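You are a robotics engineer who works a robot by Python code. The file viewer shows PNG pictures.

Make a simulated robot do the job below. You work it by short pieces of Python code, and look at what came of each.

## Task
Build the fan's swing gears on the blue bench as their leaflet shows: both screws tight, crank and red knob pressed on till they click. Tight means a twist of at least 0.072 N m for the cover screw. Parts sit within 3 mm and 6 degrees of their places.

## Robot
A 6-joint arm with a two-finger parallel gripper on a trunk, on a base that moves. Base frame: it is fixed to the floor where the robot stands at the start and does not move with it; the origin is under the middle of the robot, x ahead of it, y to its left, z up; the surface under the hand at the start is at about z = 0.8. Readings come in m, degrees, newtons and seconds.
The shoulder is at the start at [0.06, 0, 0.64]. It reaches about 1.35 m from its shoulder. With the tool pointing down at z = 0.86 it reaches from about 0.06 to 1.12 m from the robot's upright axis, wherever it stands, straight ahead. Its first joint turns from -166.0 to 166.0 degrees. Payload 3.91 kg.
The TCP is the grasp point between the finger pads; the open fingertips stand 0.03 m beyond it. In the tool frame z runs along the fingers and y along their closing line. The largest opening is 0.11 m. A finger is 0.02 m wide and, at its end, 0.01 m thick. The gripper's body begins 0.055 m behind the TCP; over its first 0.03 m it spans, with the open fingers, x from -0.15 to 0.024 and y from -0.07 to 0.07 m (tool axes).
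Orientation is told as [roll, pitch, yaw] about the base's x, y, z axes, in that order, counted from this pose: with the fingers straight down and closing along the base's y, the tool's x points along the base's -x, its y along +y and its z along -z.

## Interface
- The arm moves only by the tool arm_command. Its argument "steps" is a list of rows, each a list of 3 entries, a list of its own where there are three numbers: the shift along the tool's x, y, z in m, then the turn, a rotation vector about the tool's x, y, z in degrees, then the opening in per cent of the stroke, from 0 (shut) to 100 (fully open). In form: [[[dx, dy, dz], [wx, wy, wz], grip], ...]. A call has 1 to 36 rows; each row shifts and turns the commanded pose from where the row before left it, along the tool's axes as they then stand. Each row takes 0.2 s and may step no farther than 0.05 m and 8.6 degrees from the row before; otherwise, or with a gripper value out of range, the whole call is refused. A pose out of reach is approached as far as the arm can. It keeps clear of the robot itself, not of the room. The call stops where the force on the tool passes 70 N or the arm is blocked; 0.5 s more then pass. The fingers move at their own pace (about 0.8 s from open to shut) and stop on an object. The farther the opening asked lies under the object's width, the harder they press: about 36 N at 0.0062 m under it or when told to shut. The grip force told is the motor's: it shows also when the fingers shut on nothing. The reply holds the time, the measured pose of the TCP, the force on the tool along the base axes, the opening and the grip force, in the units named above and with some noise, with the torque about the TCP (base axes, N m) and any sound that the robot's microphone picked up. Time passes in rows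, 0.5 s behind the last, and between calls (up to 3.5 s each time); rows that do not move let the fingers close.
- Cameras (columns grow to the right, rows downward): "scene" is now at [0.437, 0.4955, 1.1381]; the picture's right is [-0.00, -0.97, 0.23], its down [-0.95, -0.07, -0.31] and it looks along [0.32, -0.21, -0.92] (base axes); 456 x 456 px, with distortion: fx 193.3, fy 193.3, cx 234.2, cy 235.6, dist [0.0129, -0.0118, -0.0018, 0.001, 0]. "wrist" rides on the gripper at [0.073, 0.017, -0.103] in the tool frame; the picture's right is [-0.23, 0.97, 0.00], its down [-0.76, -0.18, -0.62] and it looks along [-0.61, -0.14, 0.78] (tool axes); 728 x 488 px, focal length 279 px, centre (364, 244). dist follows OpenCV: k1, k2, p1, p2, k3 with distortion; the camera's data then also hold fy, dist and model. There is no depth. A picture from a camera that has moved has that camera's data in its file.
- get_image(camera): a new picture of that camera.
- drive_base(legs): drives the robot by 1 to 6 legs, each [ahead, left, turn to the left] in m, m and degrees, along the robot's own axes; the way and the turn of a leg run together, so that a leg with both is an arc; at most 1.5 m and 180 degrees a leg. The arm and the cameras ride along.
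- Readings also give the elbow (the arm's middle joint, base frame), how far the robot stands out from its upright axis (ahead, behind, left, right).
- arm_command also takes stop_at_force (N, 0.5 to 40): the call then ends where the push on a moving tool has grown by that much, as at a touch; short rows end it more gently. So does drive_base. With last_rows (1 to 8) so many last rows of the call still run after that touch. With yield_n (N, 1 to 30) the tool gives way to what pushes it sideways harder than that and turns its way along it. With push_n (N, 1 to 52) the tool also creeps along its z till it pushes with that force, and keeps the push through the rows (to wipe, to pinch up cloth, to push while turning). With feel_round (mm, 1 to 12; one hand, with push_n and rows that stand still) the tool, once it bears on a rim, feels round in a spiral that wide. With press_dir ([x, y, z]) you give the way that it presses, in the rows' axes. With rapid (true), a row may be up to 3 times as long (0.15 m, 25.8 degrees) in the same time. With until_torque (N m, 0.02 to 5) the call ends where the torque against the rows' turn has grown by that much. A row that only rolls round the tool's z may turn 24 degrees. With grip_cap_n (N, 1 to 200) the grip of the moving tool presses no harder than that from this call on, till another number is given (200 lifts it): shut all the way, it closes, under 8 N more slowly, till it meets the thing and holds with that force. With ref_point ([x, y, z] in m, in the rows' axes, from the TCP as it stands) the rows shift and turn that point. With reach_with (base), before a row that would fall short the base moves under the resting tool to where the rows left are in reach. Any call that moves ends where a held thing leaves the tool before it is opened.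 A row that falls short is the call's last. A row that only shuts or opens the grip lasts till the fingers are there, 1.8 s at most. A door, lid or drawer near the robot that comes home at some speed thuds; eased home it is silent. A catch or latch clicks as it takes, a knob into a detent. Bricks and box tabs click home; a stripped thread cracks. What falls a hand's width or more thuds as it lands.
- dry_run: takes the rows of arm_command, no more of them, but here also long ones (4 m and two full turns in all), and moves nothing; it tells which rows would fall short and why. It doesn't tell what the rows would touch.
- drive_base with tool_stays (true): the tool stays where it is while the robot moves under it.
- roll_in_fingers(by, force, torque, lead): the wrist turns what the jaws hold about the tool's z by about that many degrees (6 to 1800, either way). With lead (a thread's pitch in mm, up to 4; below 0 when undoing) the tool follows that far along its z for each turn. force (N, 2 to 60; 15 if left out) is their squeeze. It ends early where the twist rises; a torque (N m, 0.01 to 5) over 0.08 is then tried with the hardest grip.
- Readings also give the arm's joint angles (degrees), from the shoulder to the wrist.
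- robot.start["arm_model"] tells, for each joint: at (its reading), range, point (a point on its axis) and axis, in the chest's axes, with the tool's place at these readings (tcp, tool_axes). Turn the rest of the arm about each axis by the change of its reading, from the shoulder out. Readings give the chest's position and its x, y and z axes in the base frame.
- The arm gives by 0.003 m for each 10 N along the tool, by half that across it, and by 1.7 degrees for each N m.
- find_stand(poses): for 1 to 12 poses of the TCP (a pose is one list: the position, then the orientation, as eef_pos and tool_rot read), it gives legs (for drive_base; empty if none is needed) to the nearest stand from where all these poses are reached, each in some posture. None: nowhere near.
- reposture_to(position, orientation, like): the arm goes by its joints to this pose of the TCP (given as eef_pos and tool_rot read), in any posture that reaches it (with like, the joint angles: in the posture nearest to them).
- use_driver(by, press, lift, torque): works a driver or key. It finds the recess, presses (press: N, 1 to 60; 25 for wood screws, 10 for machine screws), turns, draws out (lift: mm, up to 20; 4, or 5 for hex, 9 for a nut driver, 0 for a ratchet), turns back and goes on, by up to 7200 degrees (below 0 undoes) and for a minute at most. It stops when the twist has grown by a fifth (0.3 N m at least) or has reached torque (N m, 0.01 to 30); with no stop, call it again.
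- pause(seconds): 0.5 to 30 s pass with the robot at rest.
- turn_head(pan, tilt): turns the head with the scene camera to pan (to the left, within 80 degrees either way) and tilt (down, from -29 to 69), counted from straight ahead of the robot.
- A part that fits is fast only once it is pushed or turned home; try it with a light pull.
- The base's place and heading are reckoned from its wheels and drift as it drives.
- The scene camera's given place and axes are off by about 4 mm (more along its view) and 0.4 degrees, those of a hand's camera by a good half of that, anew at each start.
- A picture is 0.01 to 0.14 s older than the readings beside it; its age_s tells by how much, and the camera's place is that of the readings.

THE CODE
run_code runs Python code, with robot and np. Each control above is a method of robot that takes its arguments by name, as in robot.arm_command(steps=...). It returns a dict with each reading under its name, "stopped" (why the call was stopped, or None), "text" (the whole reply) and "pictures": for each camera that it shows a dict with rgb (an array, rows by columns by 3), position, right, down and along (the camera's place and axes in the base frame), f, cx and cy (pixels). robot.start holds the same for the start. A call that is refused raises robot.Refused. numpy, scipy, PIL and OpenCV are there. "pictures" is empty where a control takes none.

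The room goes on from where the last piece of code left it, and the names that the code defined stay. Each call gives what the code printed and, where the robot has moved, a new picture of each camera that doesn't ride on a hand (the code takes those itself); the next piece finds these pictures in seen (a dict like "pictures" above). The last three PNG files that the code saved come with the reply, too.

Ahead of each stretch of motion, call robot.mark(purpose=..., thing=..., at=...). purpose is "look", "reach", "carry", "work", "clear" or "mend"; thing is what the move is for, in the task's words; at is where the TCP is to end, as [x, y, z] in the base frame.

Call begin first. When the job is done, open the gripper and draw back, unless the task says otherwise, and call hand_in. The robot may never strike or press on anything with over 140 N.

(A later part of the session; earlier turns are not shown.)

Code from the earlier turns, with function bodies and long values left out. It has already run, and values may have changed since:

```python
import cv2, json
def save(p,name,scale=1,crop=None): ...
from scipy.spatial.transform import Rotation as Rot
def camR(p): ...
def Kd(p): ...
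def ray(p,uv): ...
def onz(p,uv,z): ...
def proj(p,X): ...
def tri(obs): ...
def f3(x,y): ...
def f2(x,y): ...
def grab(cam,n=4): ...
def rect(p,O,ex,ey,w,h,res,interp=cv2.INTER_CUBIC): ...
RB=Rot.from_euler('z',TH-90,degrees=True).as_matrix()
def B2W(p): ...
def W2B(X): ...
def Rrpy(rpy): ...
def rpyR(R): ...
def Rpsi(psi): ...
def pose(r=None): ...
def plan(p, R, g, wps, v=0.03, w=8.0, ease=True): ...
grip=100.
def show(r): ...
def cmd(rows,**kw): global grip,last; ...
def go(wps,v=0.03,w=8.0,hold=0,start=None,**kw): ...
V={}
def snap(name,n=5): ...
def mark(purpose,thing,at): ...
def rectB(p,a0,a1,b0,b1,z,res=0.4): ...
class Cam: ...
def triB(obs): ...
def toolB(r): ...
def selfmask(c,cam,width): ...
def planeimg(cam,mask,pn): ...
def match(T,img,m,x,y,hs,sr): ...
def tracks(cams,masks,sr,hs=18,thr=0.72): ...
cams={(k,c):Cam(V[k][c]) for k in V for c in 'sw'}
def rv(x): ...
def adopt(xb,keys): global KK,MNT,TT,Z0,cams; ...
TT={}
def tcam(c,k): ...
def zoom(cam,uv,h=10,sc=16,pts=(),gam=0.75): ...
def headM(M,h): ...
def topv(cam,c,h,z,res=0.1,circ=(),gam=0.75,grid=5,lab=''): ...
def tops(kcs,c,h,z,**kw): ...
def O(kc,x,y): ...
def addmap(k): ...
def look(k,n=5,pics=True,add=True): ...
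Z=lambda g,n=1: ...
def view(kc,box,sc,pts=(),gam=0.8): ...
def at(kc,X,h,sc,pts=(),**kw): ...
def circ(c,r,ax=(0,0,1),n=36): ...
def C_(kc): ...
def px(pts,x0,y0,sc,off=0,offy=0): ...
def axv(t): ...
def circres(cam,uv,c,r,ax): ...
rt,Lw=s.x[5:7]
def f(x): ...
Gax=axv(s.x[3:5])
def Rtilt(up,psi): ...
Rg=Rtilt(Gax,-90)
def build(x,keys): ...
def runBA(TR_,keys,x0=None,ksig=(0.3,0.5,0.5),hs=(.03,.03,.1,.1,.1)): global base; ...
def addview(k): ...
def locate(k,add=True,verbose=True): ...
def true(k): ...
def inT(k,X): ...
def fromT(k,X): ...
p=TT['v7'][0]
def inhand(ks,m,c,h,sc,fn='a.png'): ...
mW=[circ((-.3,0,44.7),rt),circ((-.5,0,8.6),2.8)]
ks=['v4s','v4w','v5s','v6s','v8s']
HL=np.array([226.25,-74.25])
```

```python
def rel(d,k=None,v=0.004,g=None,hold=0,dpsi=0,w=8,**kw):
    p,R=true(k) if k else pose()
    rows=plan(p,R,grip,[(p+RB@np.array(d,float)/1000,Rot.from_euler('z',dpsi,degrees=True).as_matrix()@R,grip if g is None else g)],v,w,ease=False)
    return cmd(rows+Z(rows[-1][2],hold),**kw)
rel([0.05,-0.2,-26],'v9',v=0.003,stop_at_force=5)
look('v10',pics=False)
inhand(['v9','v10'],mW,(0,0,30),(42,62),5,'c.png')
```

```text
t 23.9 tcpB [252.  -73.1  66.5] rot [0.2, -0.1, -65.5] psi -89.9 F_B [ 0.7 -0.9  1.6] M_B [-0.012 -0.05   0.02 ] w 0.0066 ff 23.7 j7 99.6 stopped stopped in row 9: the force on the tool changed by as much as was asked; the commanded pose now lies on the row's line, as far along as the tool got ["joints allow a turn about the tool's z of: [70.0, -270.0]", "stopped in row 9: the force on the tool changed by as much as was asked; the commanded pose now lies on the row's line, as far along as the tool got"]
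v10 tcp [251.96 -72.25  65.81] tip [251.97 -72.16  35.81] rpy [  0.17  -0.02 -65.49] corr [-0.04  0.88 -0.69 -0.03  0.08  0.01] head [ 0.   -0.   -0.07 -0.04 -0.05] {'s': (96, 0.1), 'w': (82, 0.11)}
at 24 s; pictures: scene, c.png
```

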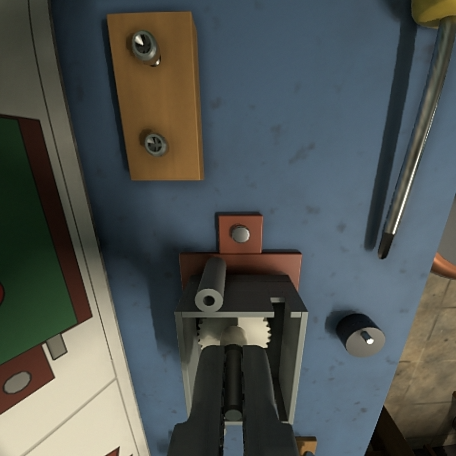

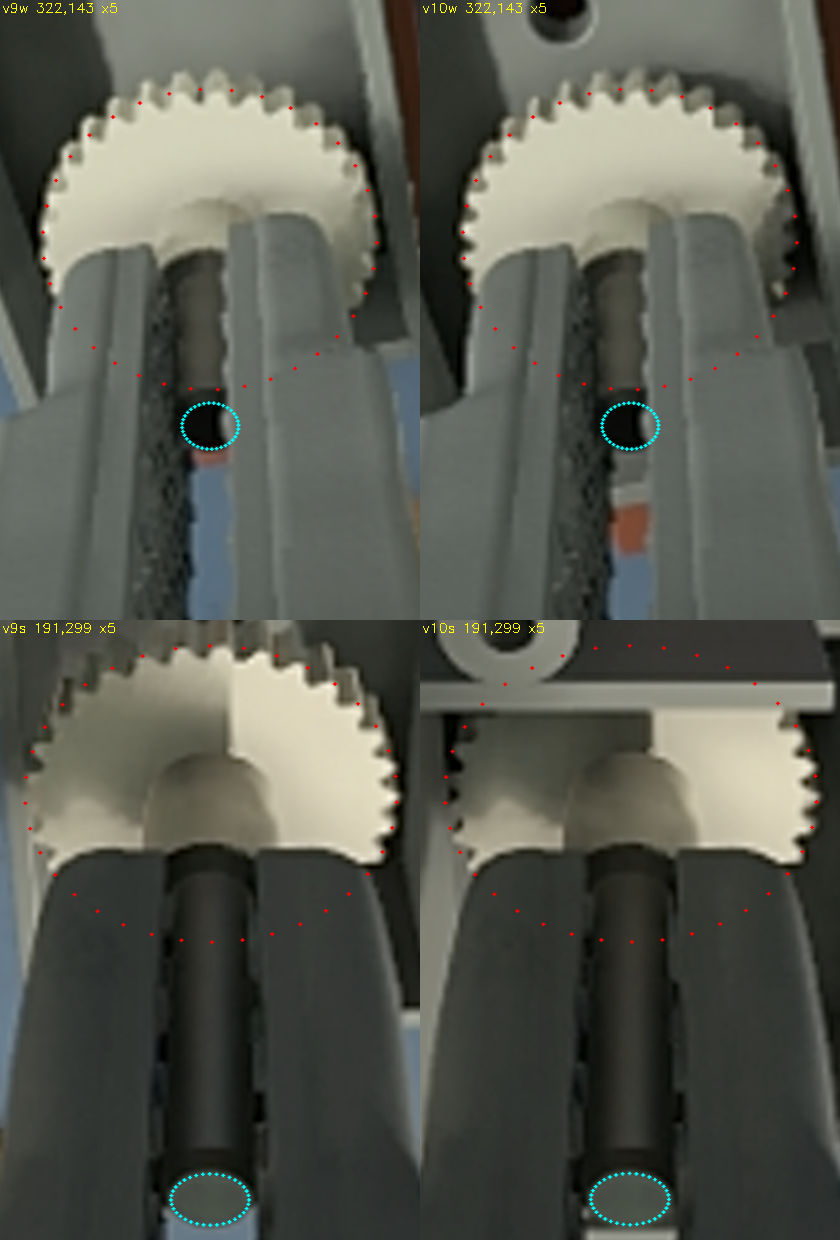

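```python
Yt=triB([O('v5s',362,1278),O('v5w',932,274),O('v3s',692,972),O('v2s',502,711)]);print(Yt)
mark('clear','white gear',[252,-72.3,100])
p,R=true('v10')
rows=Z(17,2)+plan(p,R,17,[(B2W([252,-72.3,98]),Rpsi(-90),19)],v=0.016,ease=False)
rows+=plan(B2W([252,-72.3,98]),Rpsi(-90),19,[(B2W([235,-69,109]),Rpsi(-90),20),(B2W([110,-44,112]),Rpsi(-90),20),(B2W([Yt[0][0],Yt[0][1],103]),Rpsi(-90),20)],v=0.025)
mark('reach','yellow gear',[Yt[0][0],Yt[0][1],72])
rows+=plan(B2W([Yt[0][0],Yt[0][1],103]),Rpsi(-90),20,[(B2W([Yt[0][0],Yt[0][1],72]),Rpsi(-90),17)],v=0.012)
cmd(rows+Z(17,1))
look('v11',pics=False)
m=[circ(Yt[0],2),circ((95.2,-42.1,32.6),13)]
save(np.hstack([at('v11w',(95,-42,45),(42,62),8,m),at('v11s',(95,-42,45),(42,62),8,m)]),'a.png');print(inT('v11',Yt[0]))
```

```text
(array([ 94.01, -41.52,  66.44]), [(0.1, -0.0), (0.2, 0.2), (0.3, -1.0), (-0.1, 0.4)])
t 28.0 tcpB [ 94.6 -41.8  73.4] rot [-0.2, 0.3, -65.5] psi -89.9 F_B [ 0.  -0.7  0.4] M_B [-0.013 -0.005 -0.02 ] w 0.0184 ff 0.0 j7 111.5 stopped None ["joints allow a turn about the tool's z of: [60.0, -280.0]"]
v11 tcp [ 94.64 -41.65  73.76] tip [ 94.55 -41.74  43.76] rpy [ -0.18   0.17 -65.52] corr [ 0.06  0.16  0.36  0.02 -0.13 -0.02] head [ 0.   -0.   -0.04 -0.02 -0.  ] {'s': (138, 0.1), 'w': (100, 0.09)}
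[0.6038 0.152  7.3196]
at 28 s; pictures: scene, a.png
```

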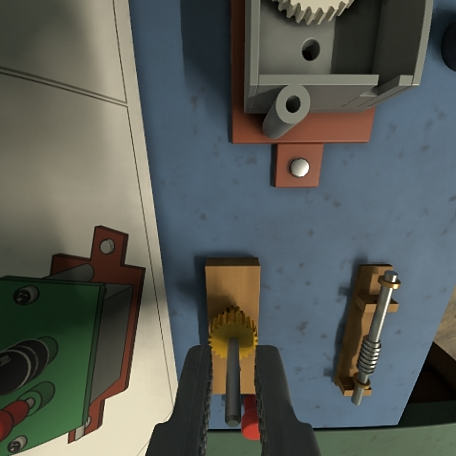

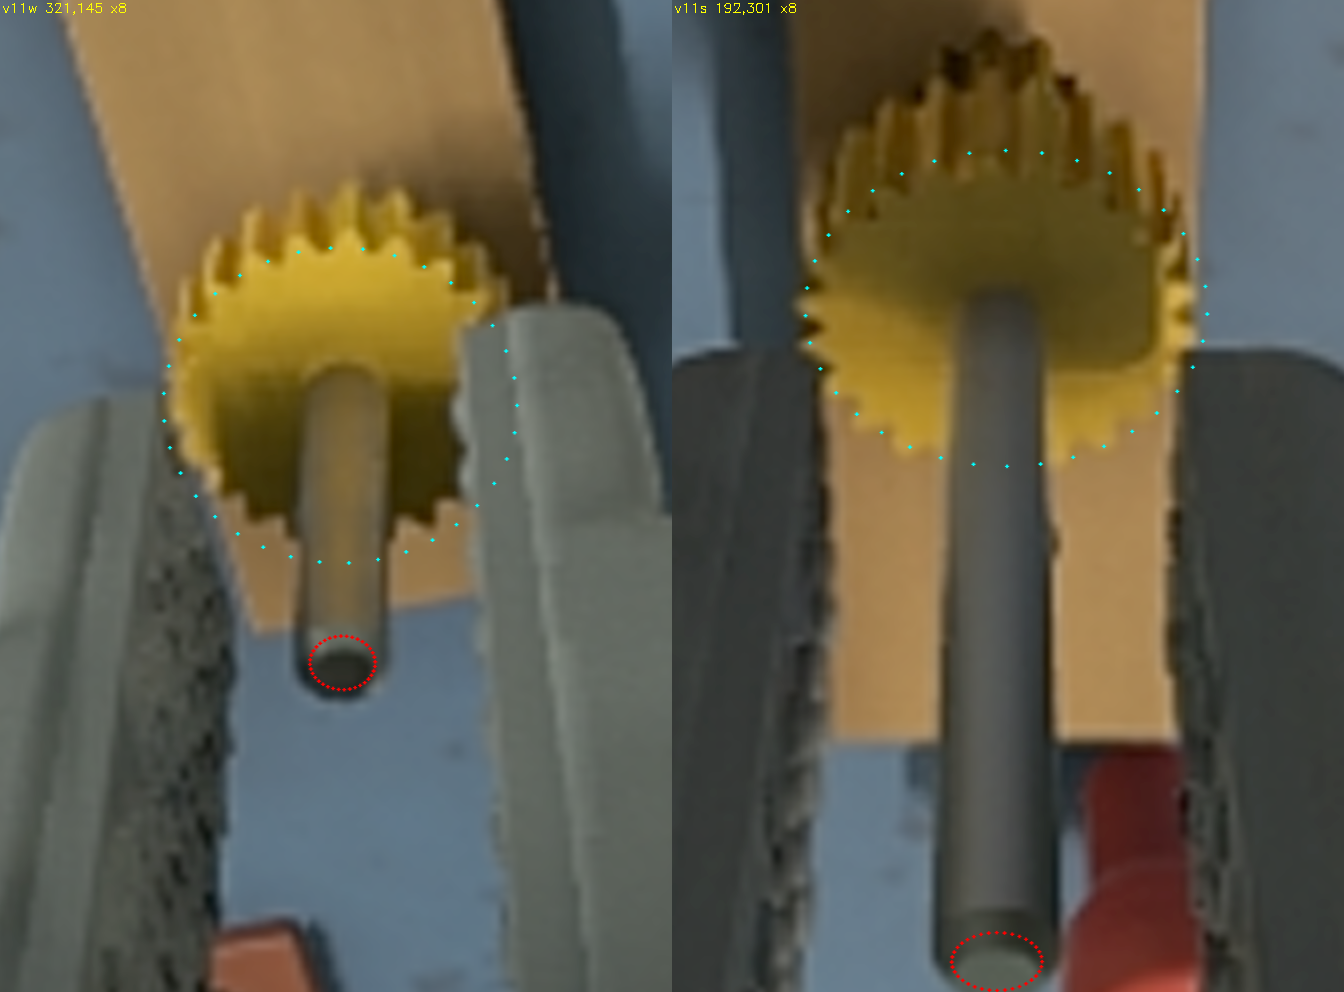

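```python
cmd(Z(0,2))
mark('carry','yellow gear',[*HL,73.8])
p=TT['v11'][0]
go([(p+[0,0,22],-90,0),(p+[12,-3,38],-90,0),([160,-60,118],-90,0),([214,-73,118],-90,0),([226.4,-74.25,108],-90,0),([226.4,-74.25,90],-90,0)],v=0.018,hold=1,start=true('v11'))
look('v12')
mY=[circ((.2,0,41.8),12.6),circ((.4,0,7.1),1.7)]
inhand(['v11','v12'],mY,(0,0,30),(42,62),5,'c.png')
```

```text
t 29.4 tcpB [ 94.9 -40.5  73.5] rot [0.0, 0.0, -65.5] psi -89.9 F_B [0.  0.3 1. ] M_B [-0.03  -0.041  0.03 ] w 0.0047 ff 22.4 j7 111.7 stopped None ['mean force: [0.11, 0.19, 0.38]', "joints allow a turn about the tool's z of: [60.0, -280.0]"]
t 32.3 tcpB [227.1 -74.8  88.1] rot [0.0, 0.0, -65.5] psi -89.9 F_B [ 0.2  0.1 -0.4] M_B [0.025 0.055 0.01 ] w 0.0047 ff 22.2 j7 101.8 stopped None ["joints allow a turn about the tool's z of: [70.0, -270.0]"]
v12 tcp [227.05 -74.62  87.7 ] tip [227.02 -74.59  57.7 ] rpy [  0.06   0.07 -65.52] corr [-0.03  0.17 -0.4   0.06  0.07 -0.02] head [ 0.   -0.01 -0.05 -0.03 -0.03] {'s': (138, 0.08), 'w': (117, 0.11)}
at 32 s; pictures: scene, a.png, b.png, c.png
```

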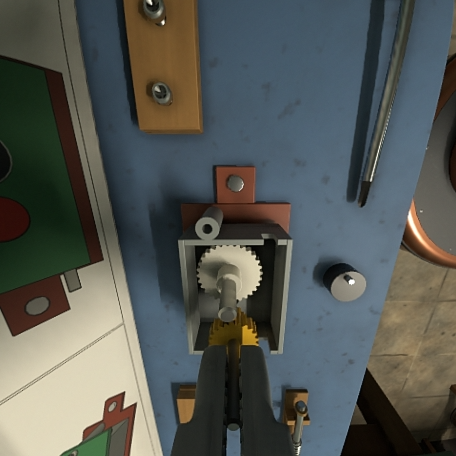

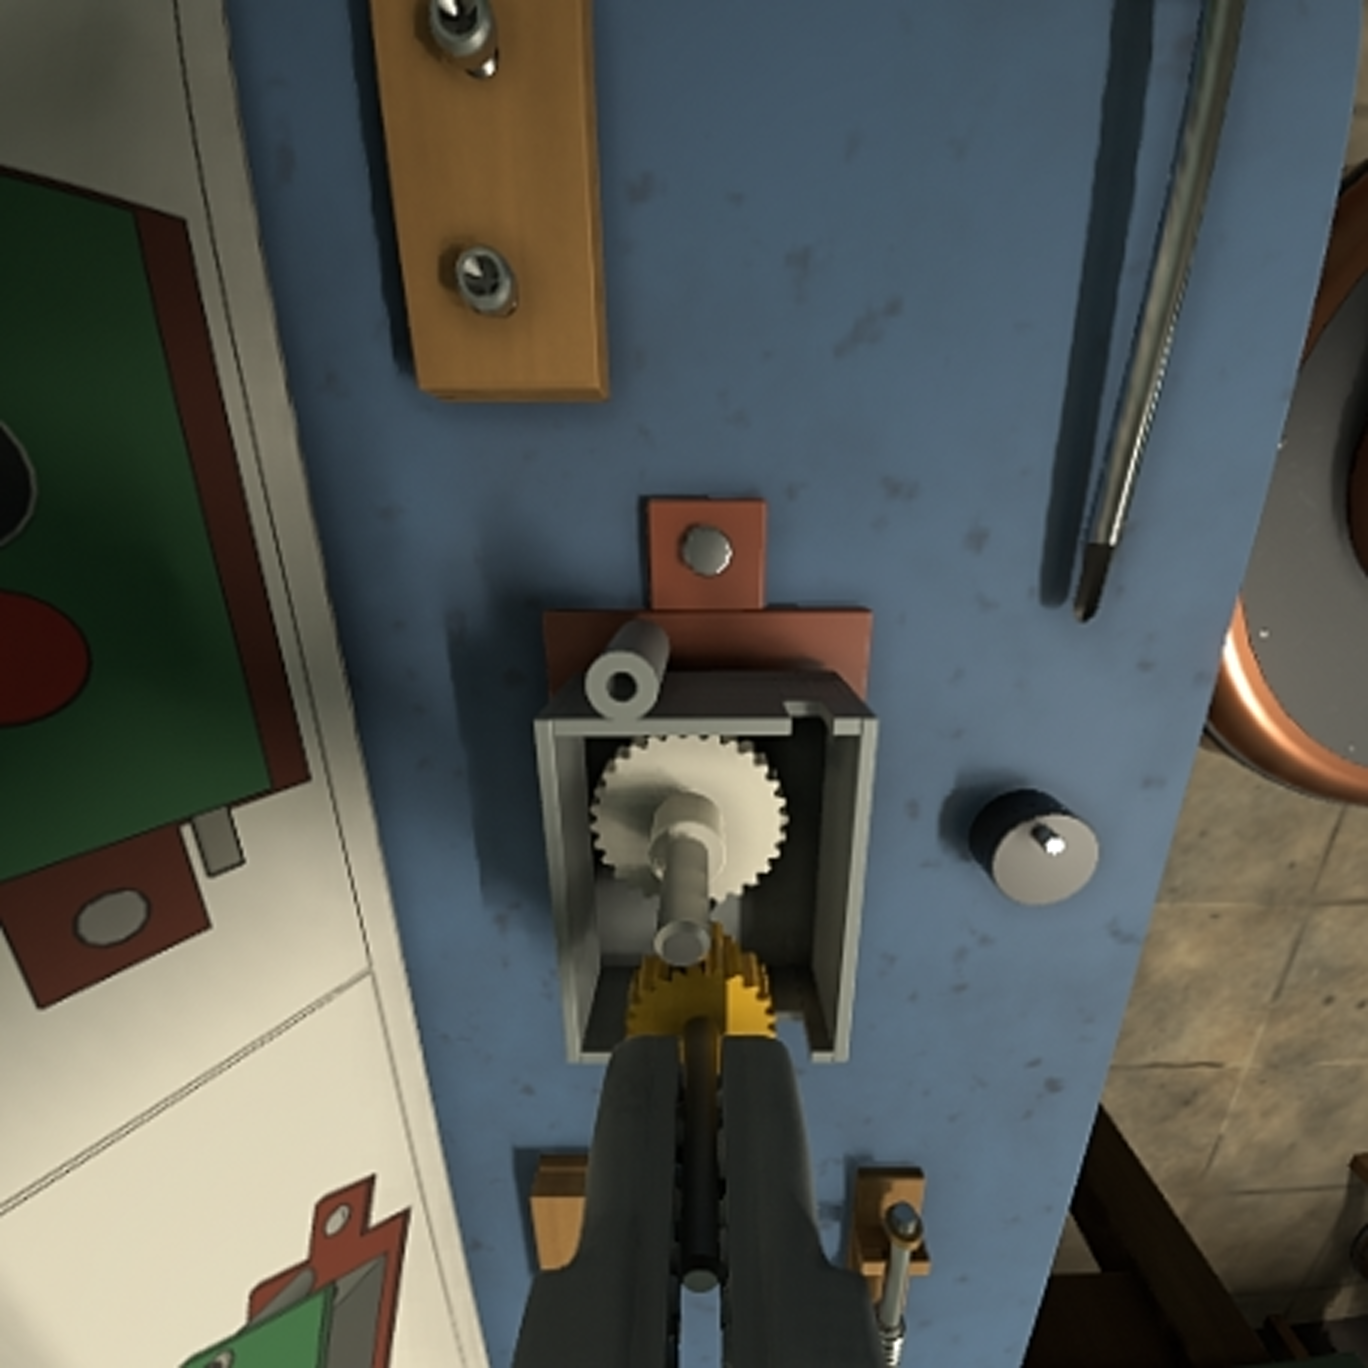

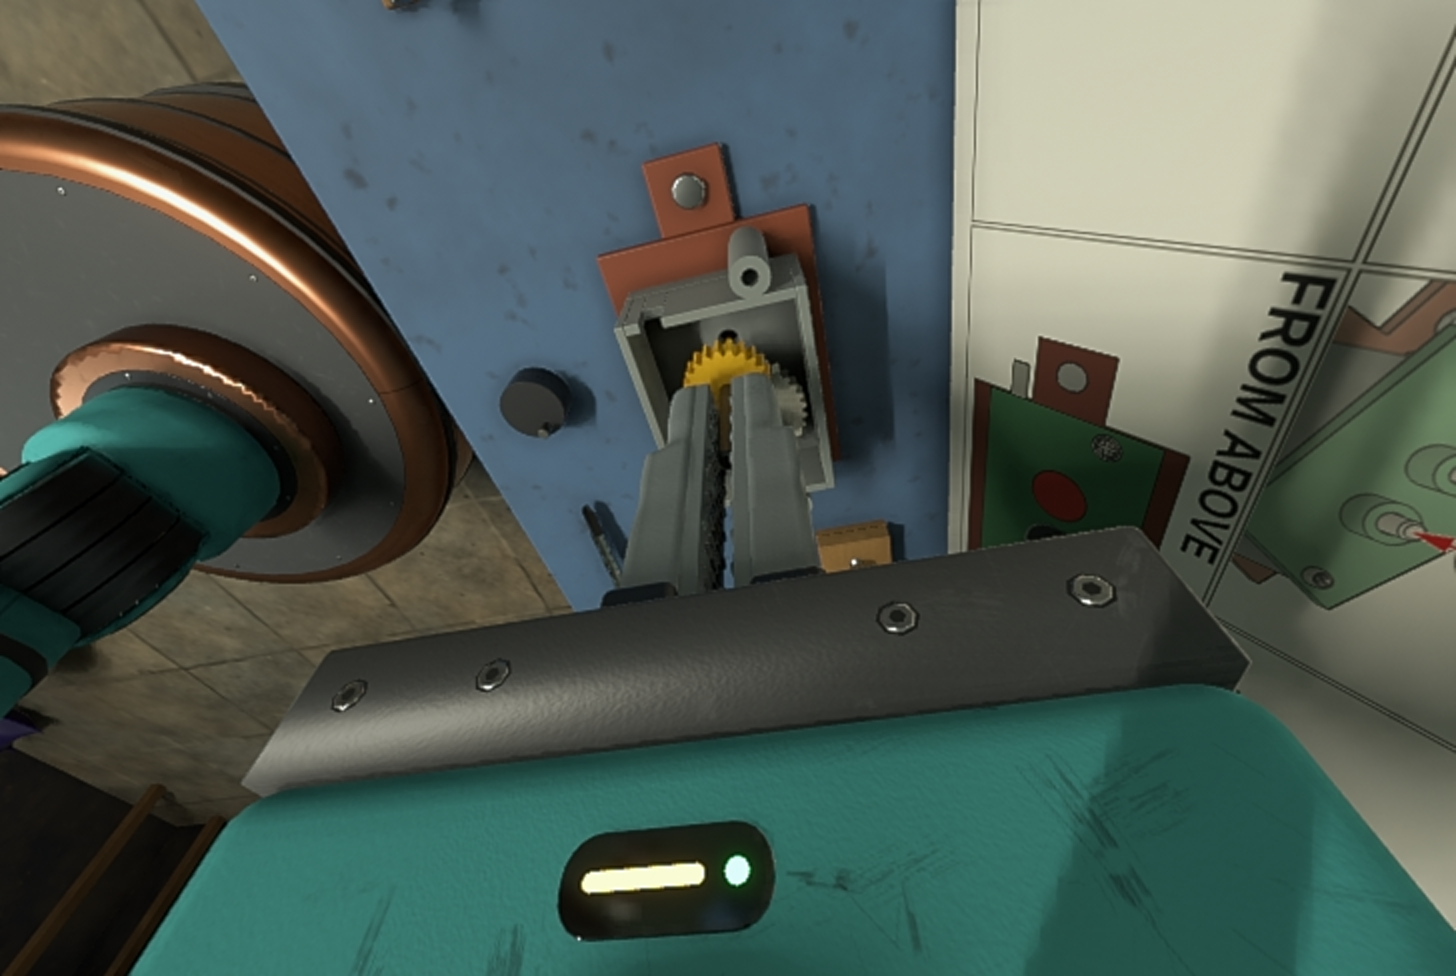

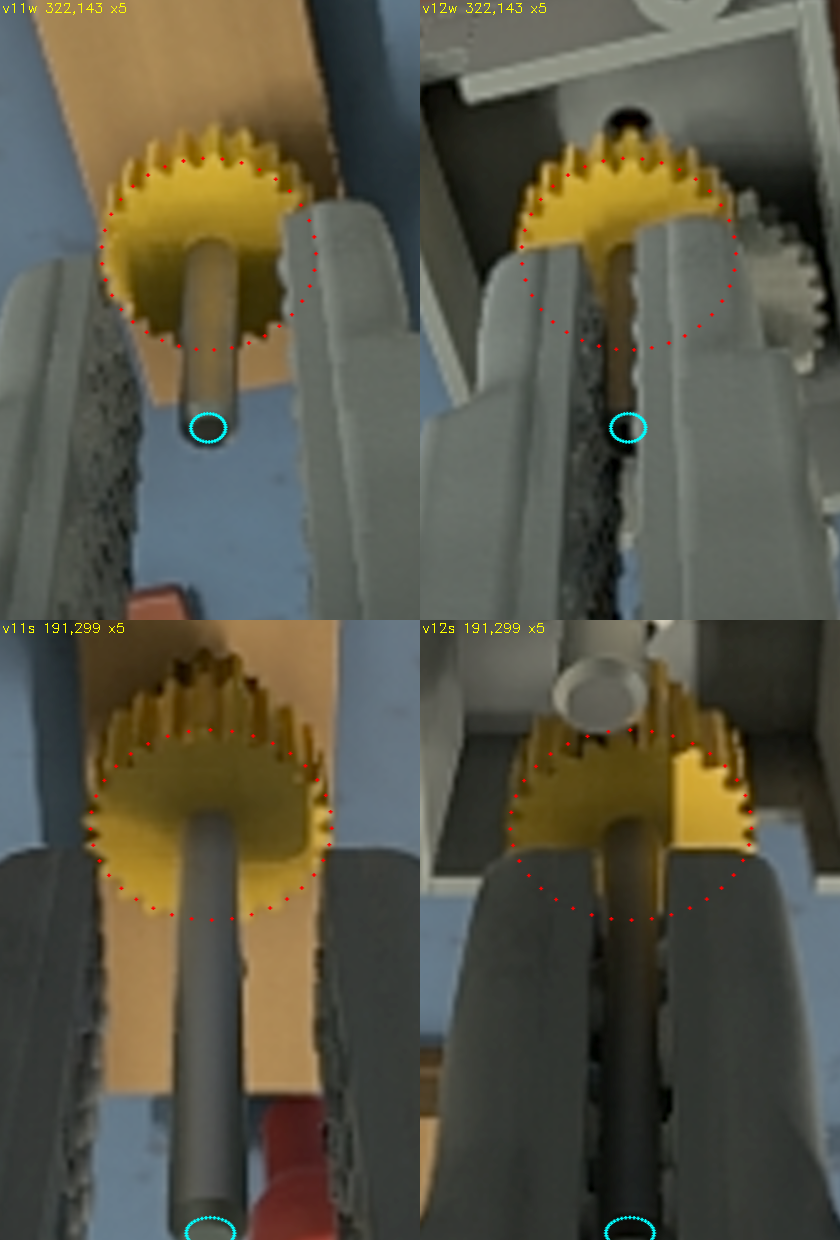

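```python
rel([-0.25,0.4,-17],'v12',v=0.0025,stop_at_force=5)
look('v13',pics=False)
inhand(['v12','v13'],mY,(0,0,35),(50,62),5,'c.png')
```

```text
t 34.2 tcpB [225.9 -74.7  72.1] rot [0.0, 0.0, -65.5] psi -89.9 F_B [-0.3 -0.1  3.6] M_B [-0.033  0.048  0.05 ] w 0.0047 ff 22.0 j7 101.8 stopped None ["joints allow a turn about the tool's z of: [70.0, -270.0]"]
v13 tcp [226.27 -73.58  72.68] tip [226.24 -73.54  42.68] rpy [  0.07   0.06 -65.52] corr [ 0.35  1.12  0.58  0.07  0.06 -0.02] head [ 0.   -0.01 -0.05 -0.03 -0.05] {'s': (115, 0.09), 'w': (107, 0.09)}
at 34 s; pictures: scene, c.png
```

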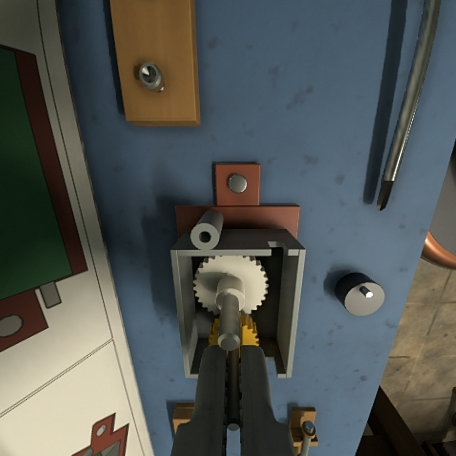

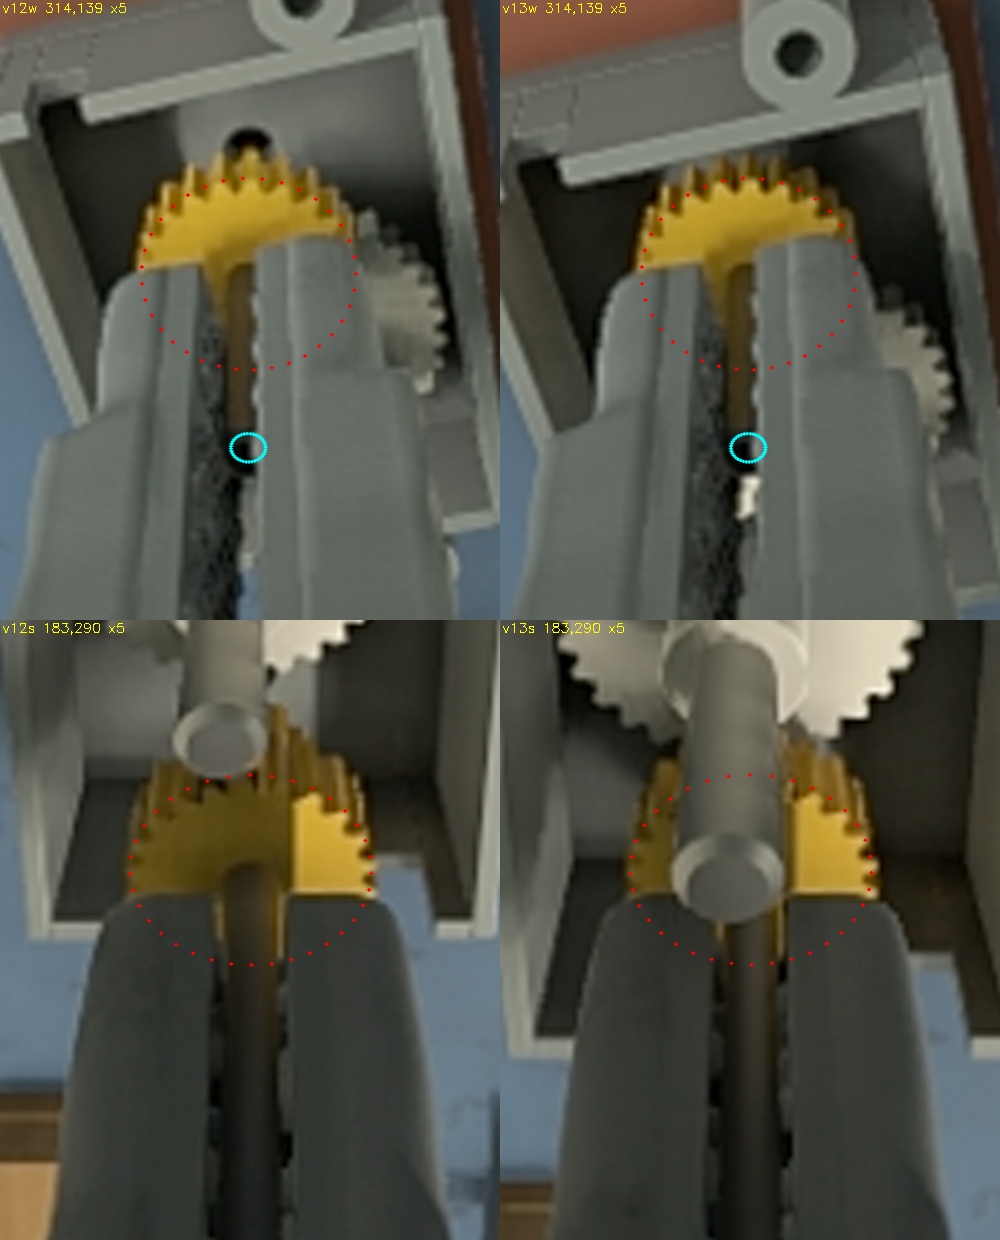

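```python
print(triB([O('v3s',1257,607),O('v3w',553,565),O('v5w',537,340),O('v5s',955,1090)]))
print(triB([O('v3s',1148,1003),O('v3w',450,392),O('v2s',866,836),O('v2w',601,302)]))
print(triB([O('v3s',1126,1080),O('v3w',413,336)]))
save(np.vstack([topv(C_(k),(72,-135),(62,14),18,res=0.085,lab=k) for k in ['v3s','v3w','v11s','v5w']]),'a.png')
def side(cam,a,b0,b1,z0,z1,res=0.07):
    im=cam.warp([a,b1,z1],[0,-res,0],[0,0,-res],int((b1-b0)/res),int((z1-z0)/res));im=np.ascontiguousarray((255*(im/255.)**.7).astype(np.uint8))
    for z in np.arange(np.ceil(z0/2)*2,z1,2): y=int((z1-z)/res);cv2.line(im,(0,y),(6,y),(255,255,0));cv2.putText(im,f'{z:.0f}',(8,y+4),0,.35,(255,255,0))
    for b in np.arange(np.ceil(b0/4)*4,b1,4): x=int((b1-b)/res);cv2.line(im,(x,0),(x,6),(255,255,0));cv2.putText(im,f'{b:.0f}',(x-12,18),0,.35,(255,255,0))
    return im
save(np.hstack([side(C_('v2s'),205.4,-108,-82,16,42),side(C_('v9s'),279.3,-108,-82,16,42),side(C_('v10s'),279.3,-108,-82,16,42),side(C_('v13w'),205.4,-108,-82,16,42)]),'b.png')
save(np.vstack([topv(C_(k),(242,-88),(50,22),35.3,res=0.08,lab=k) for k in ['v12s','v9w']]),'c.png')
```

```text
(array([ 117.47, -131.81,   13.92]), [(1.5, 0.1), (-0.1, -0.4), (0.5, -0.3), (-0.2, -0.5)])
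(array([  36.88, -131.95,   13.34]), [(-0.2, 1.0), (-0.5, 1.6), (-0.1, -1.1), (-0.0, -1.5)])
(array([  16.36, -132.29,   12.78]), [(-0.2, -0.1), (-0.2, 0.1)])
at 34 s; pictures: a.png, b.png, c.png
```

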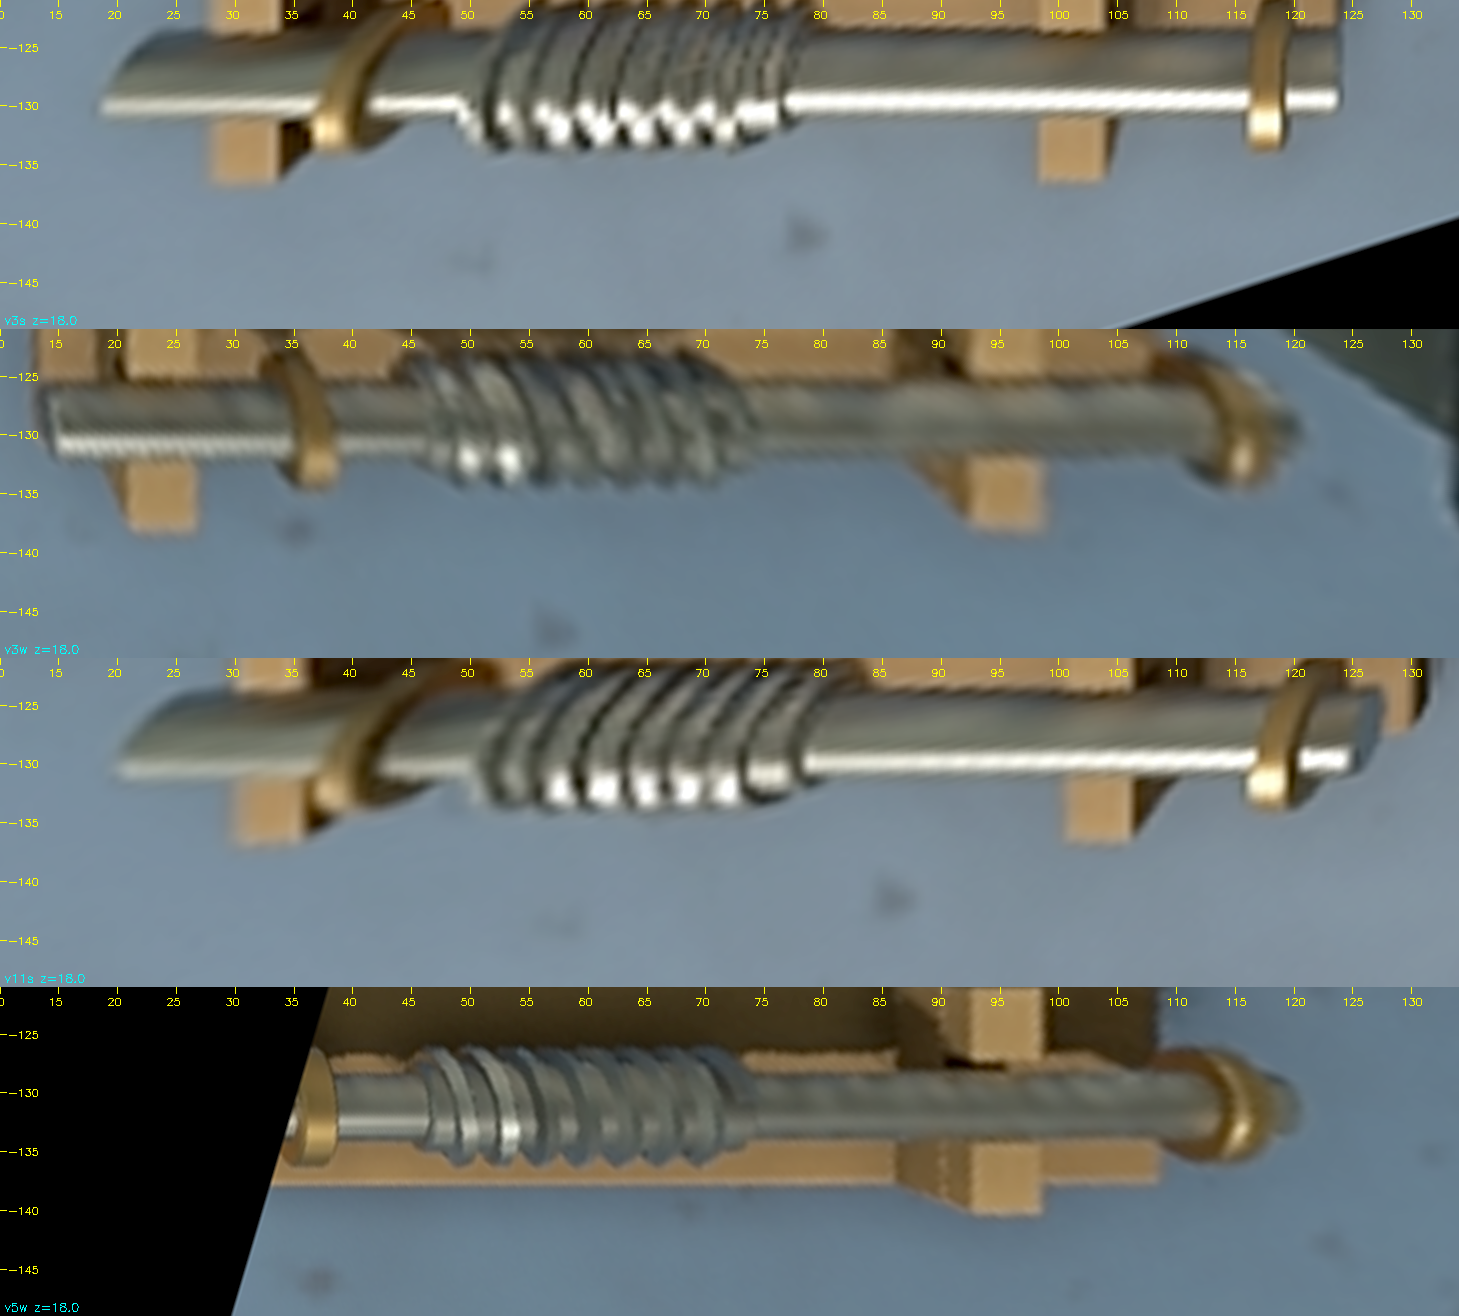

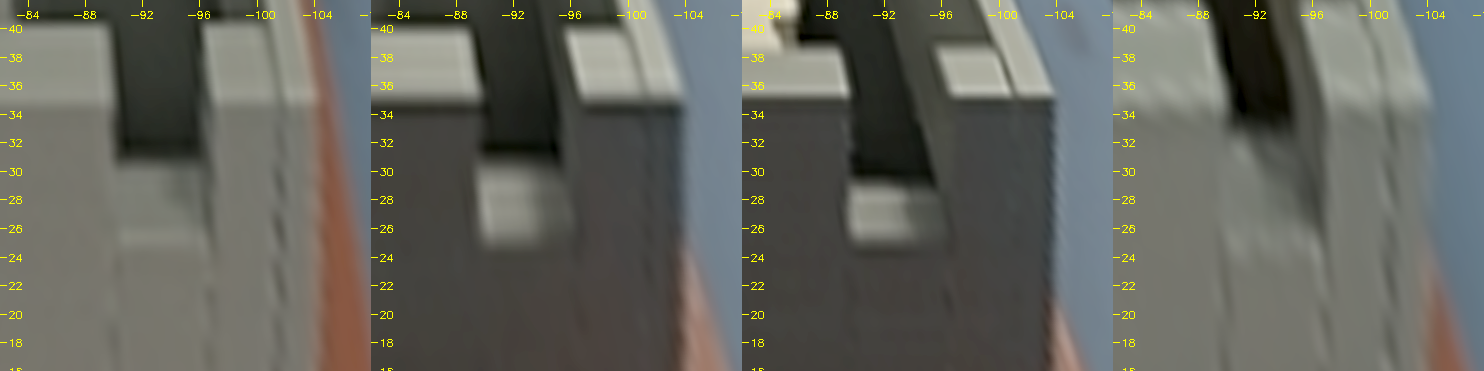

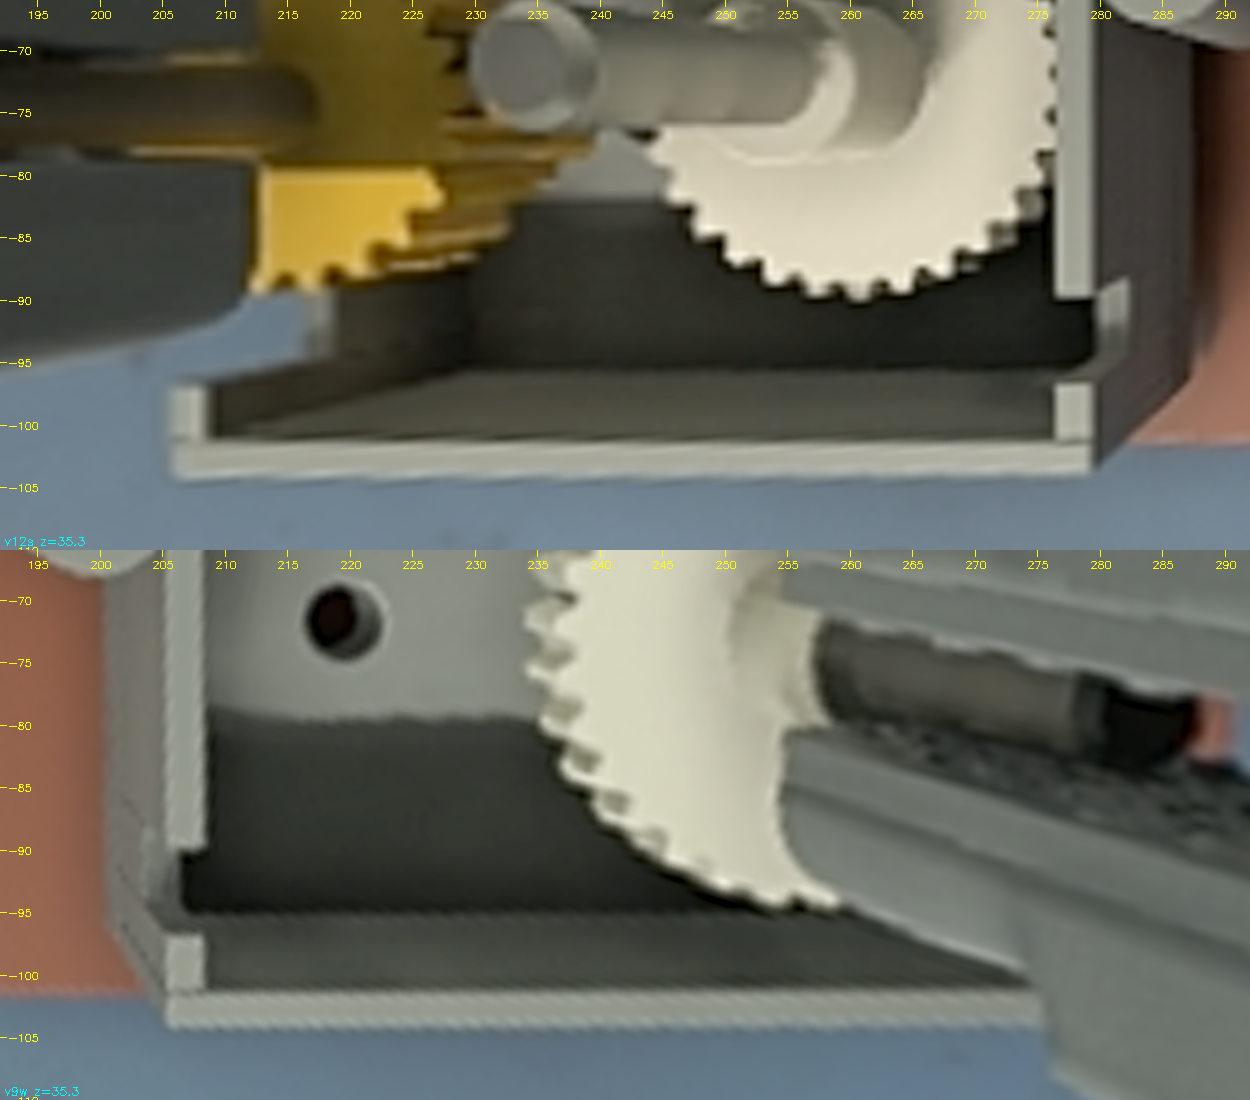

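```python
def fprof(k,c,x,y0,y1,z0=-15,z1=35,res=0.07):
    p,R=TT[k];im=cams[k,c].warp(fromT(k,[x,y0,z0]),R[:,1]*res,R[:,2]*res,int((y1-y0)/res),int((z1-z0)/res));im=np.ascontiguousarray((255*(im/255.)**.7).astype(np.uint8))
    for z in np.arange(z0,z1,5): y=int((z-z0)/res);cv2.line(im,(0,y),(6,y),(255,255,0));cv2.putText(im,f'{z:.0f}',(8,y+4),0,.35,(255,255,0))
    w=V[k]['r']['width']*500
    for t in (0,5,10,12,15,20):
        for sg in (1,-1):
            xx=int((sg*(w+t)-y0)/res)
            for yy in range(25,im.shape[0],14): cv2.circle(im,(xx,yy),0,(255,0,0),1)
            cv2.putText(im,f'{t}',(xx-5,18),0,.35,(255,255,0))
    return im
save(np.hstack([fprof('v2','s',-10,18,46),fprof('v2','s',-10,-46,-18),fprof('v2','w',10,18,46)]),'a.png')
save(np.vstack([topv(C_(k),(72,-132),(62,12),13.2,res=0.085,lab=k) for k in ['v2s','v1s','v1w','v11s','v5w']]),'b.png')
```

```text
at 34 s; pictures: a.png, b.png
```

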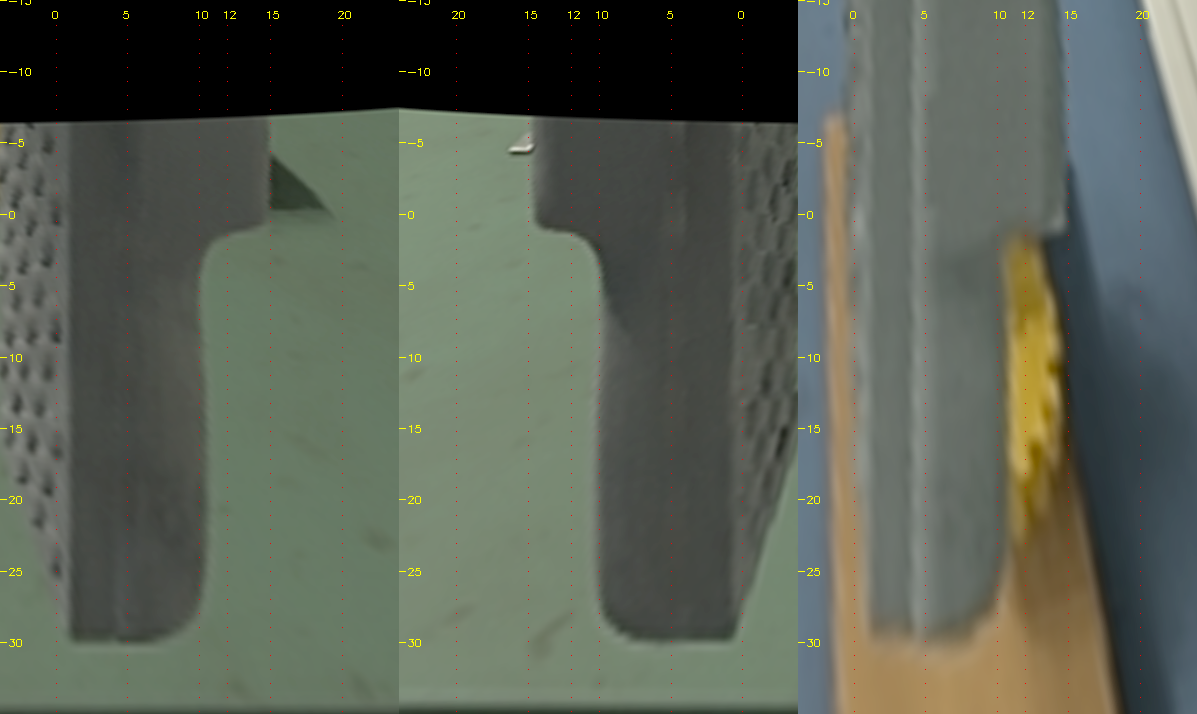

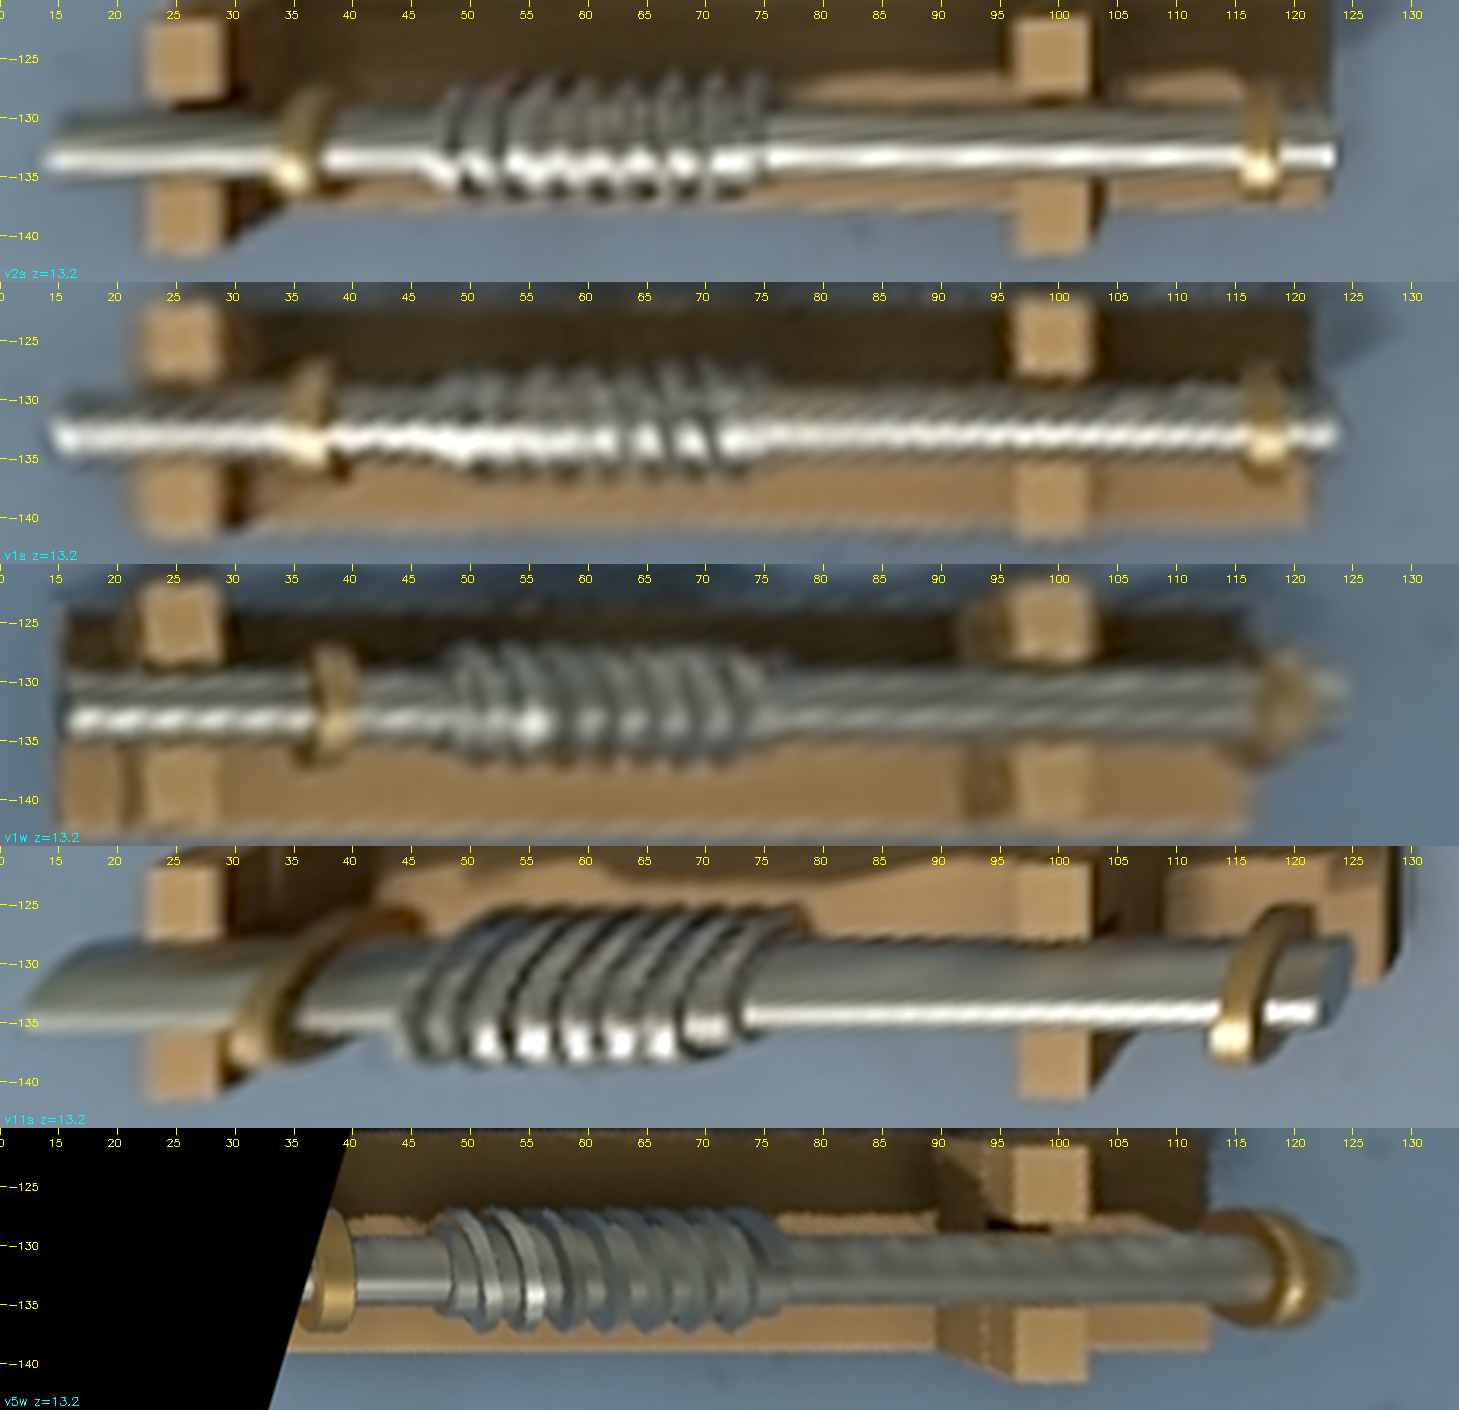

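```python
def path(start,segs):
    # segs: list of (waypoints, v) or ('grip',g,n)
    p,R=start;g=grip;rows=[]
    for s in segs:
        if s[0]=='grip': g=s[1];rows+=Z(g,s[2]);continue
        W=[(B2W(x[0]),Rpsi(x[1]) if np.isscalar(x[1]) else x[1],x[2]) for x in s[0]]
        rows+=plan(p,R,g,W,s[1],s[2] if len(s)>2 else 8.0);p,R,g=W[-1]
    return rows
mark('clear','yellow gear',[226.3,-73.9,104])
cmd(Z(14,2))
mark('reach','worm shaft',[85.4,-131.75,40.7])
cmd(path(true('v13'),[([([226.3,-73.8,104],-90,15),([212,-82,110],-90,15),([110,-125,85],-89.8,15),([85.4,-131.75,64],-89.8,15),([85.4,-131.75,50],-89.8,15)],0.02),('grip',15,1)]))
look('v14')
save(np.vstack([topv(C_(k),(72,-132),(62,12),13.2,res=0.085,lab=k) for k in ['v14s','v14w']]),'c.png')
```

```text
t 35.0 tcpB [227.3 -73.1  71.3] rot [-0.1, 0.1, -65.5] psi -89.9 F_B [-0.5  1.   0. ] M_B [-0.008 -0.018  0.   ] w 0.0157 ff 0.0 j7 101.7 stopped None ['mean force: [-0.41, 0.06, 1.37]', "joints allow a turn about the tool's z of: [70.0, -270.0]"]
t 37.9 tcpB [  86.5 -133.1   49.5] rot [-0.1, 0.1, -65.5] psi -89.9 F_B [ 0.9  0.3 -0.9] M_B [ 0.001 -0.022 -0.02 ] w 0.0157 ff 0.0 j7 115.3 stopped None ["joints allow a turn about the tool's z of: [50.0, -280.0]"]
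v14 tcp [  85.85 -132.06   50.03] tip [  85.78 -132.06   20.03] rpy [  0.01   0.15 -65.56] corr [-0.68  1.07  0.53  0.11  0.05 -0.06] head [ 0.   -0.01 -0.04  0.02  0.02] {'s': (85, 0.11), 'w': (66, 0.08)}
at 38 s; pictures: scene, a.png, b.png, c.png
```

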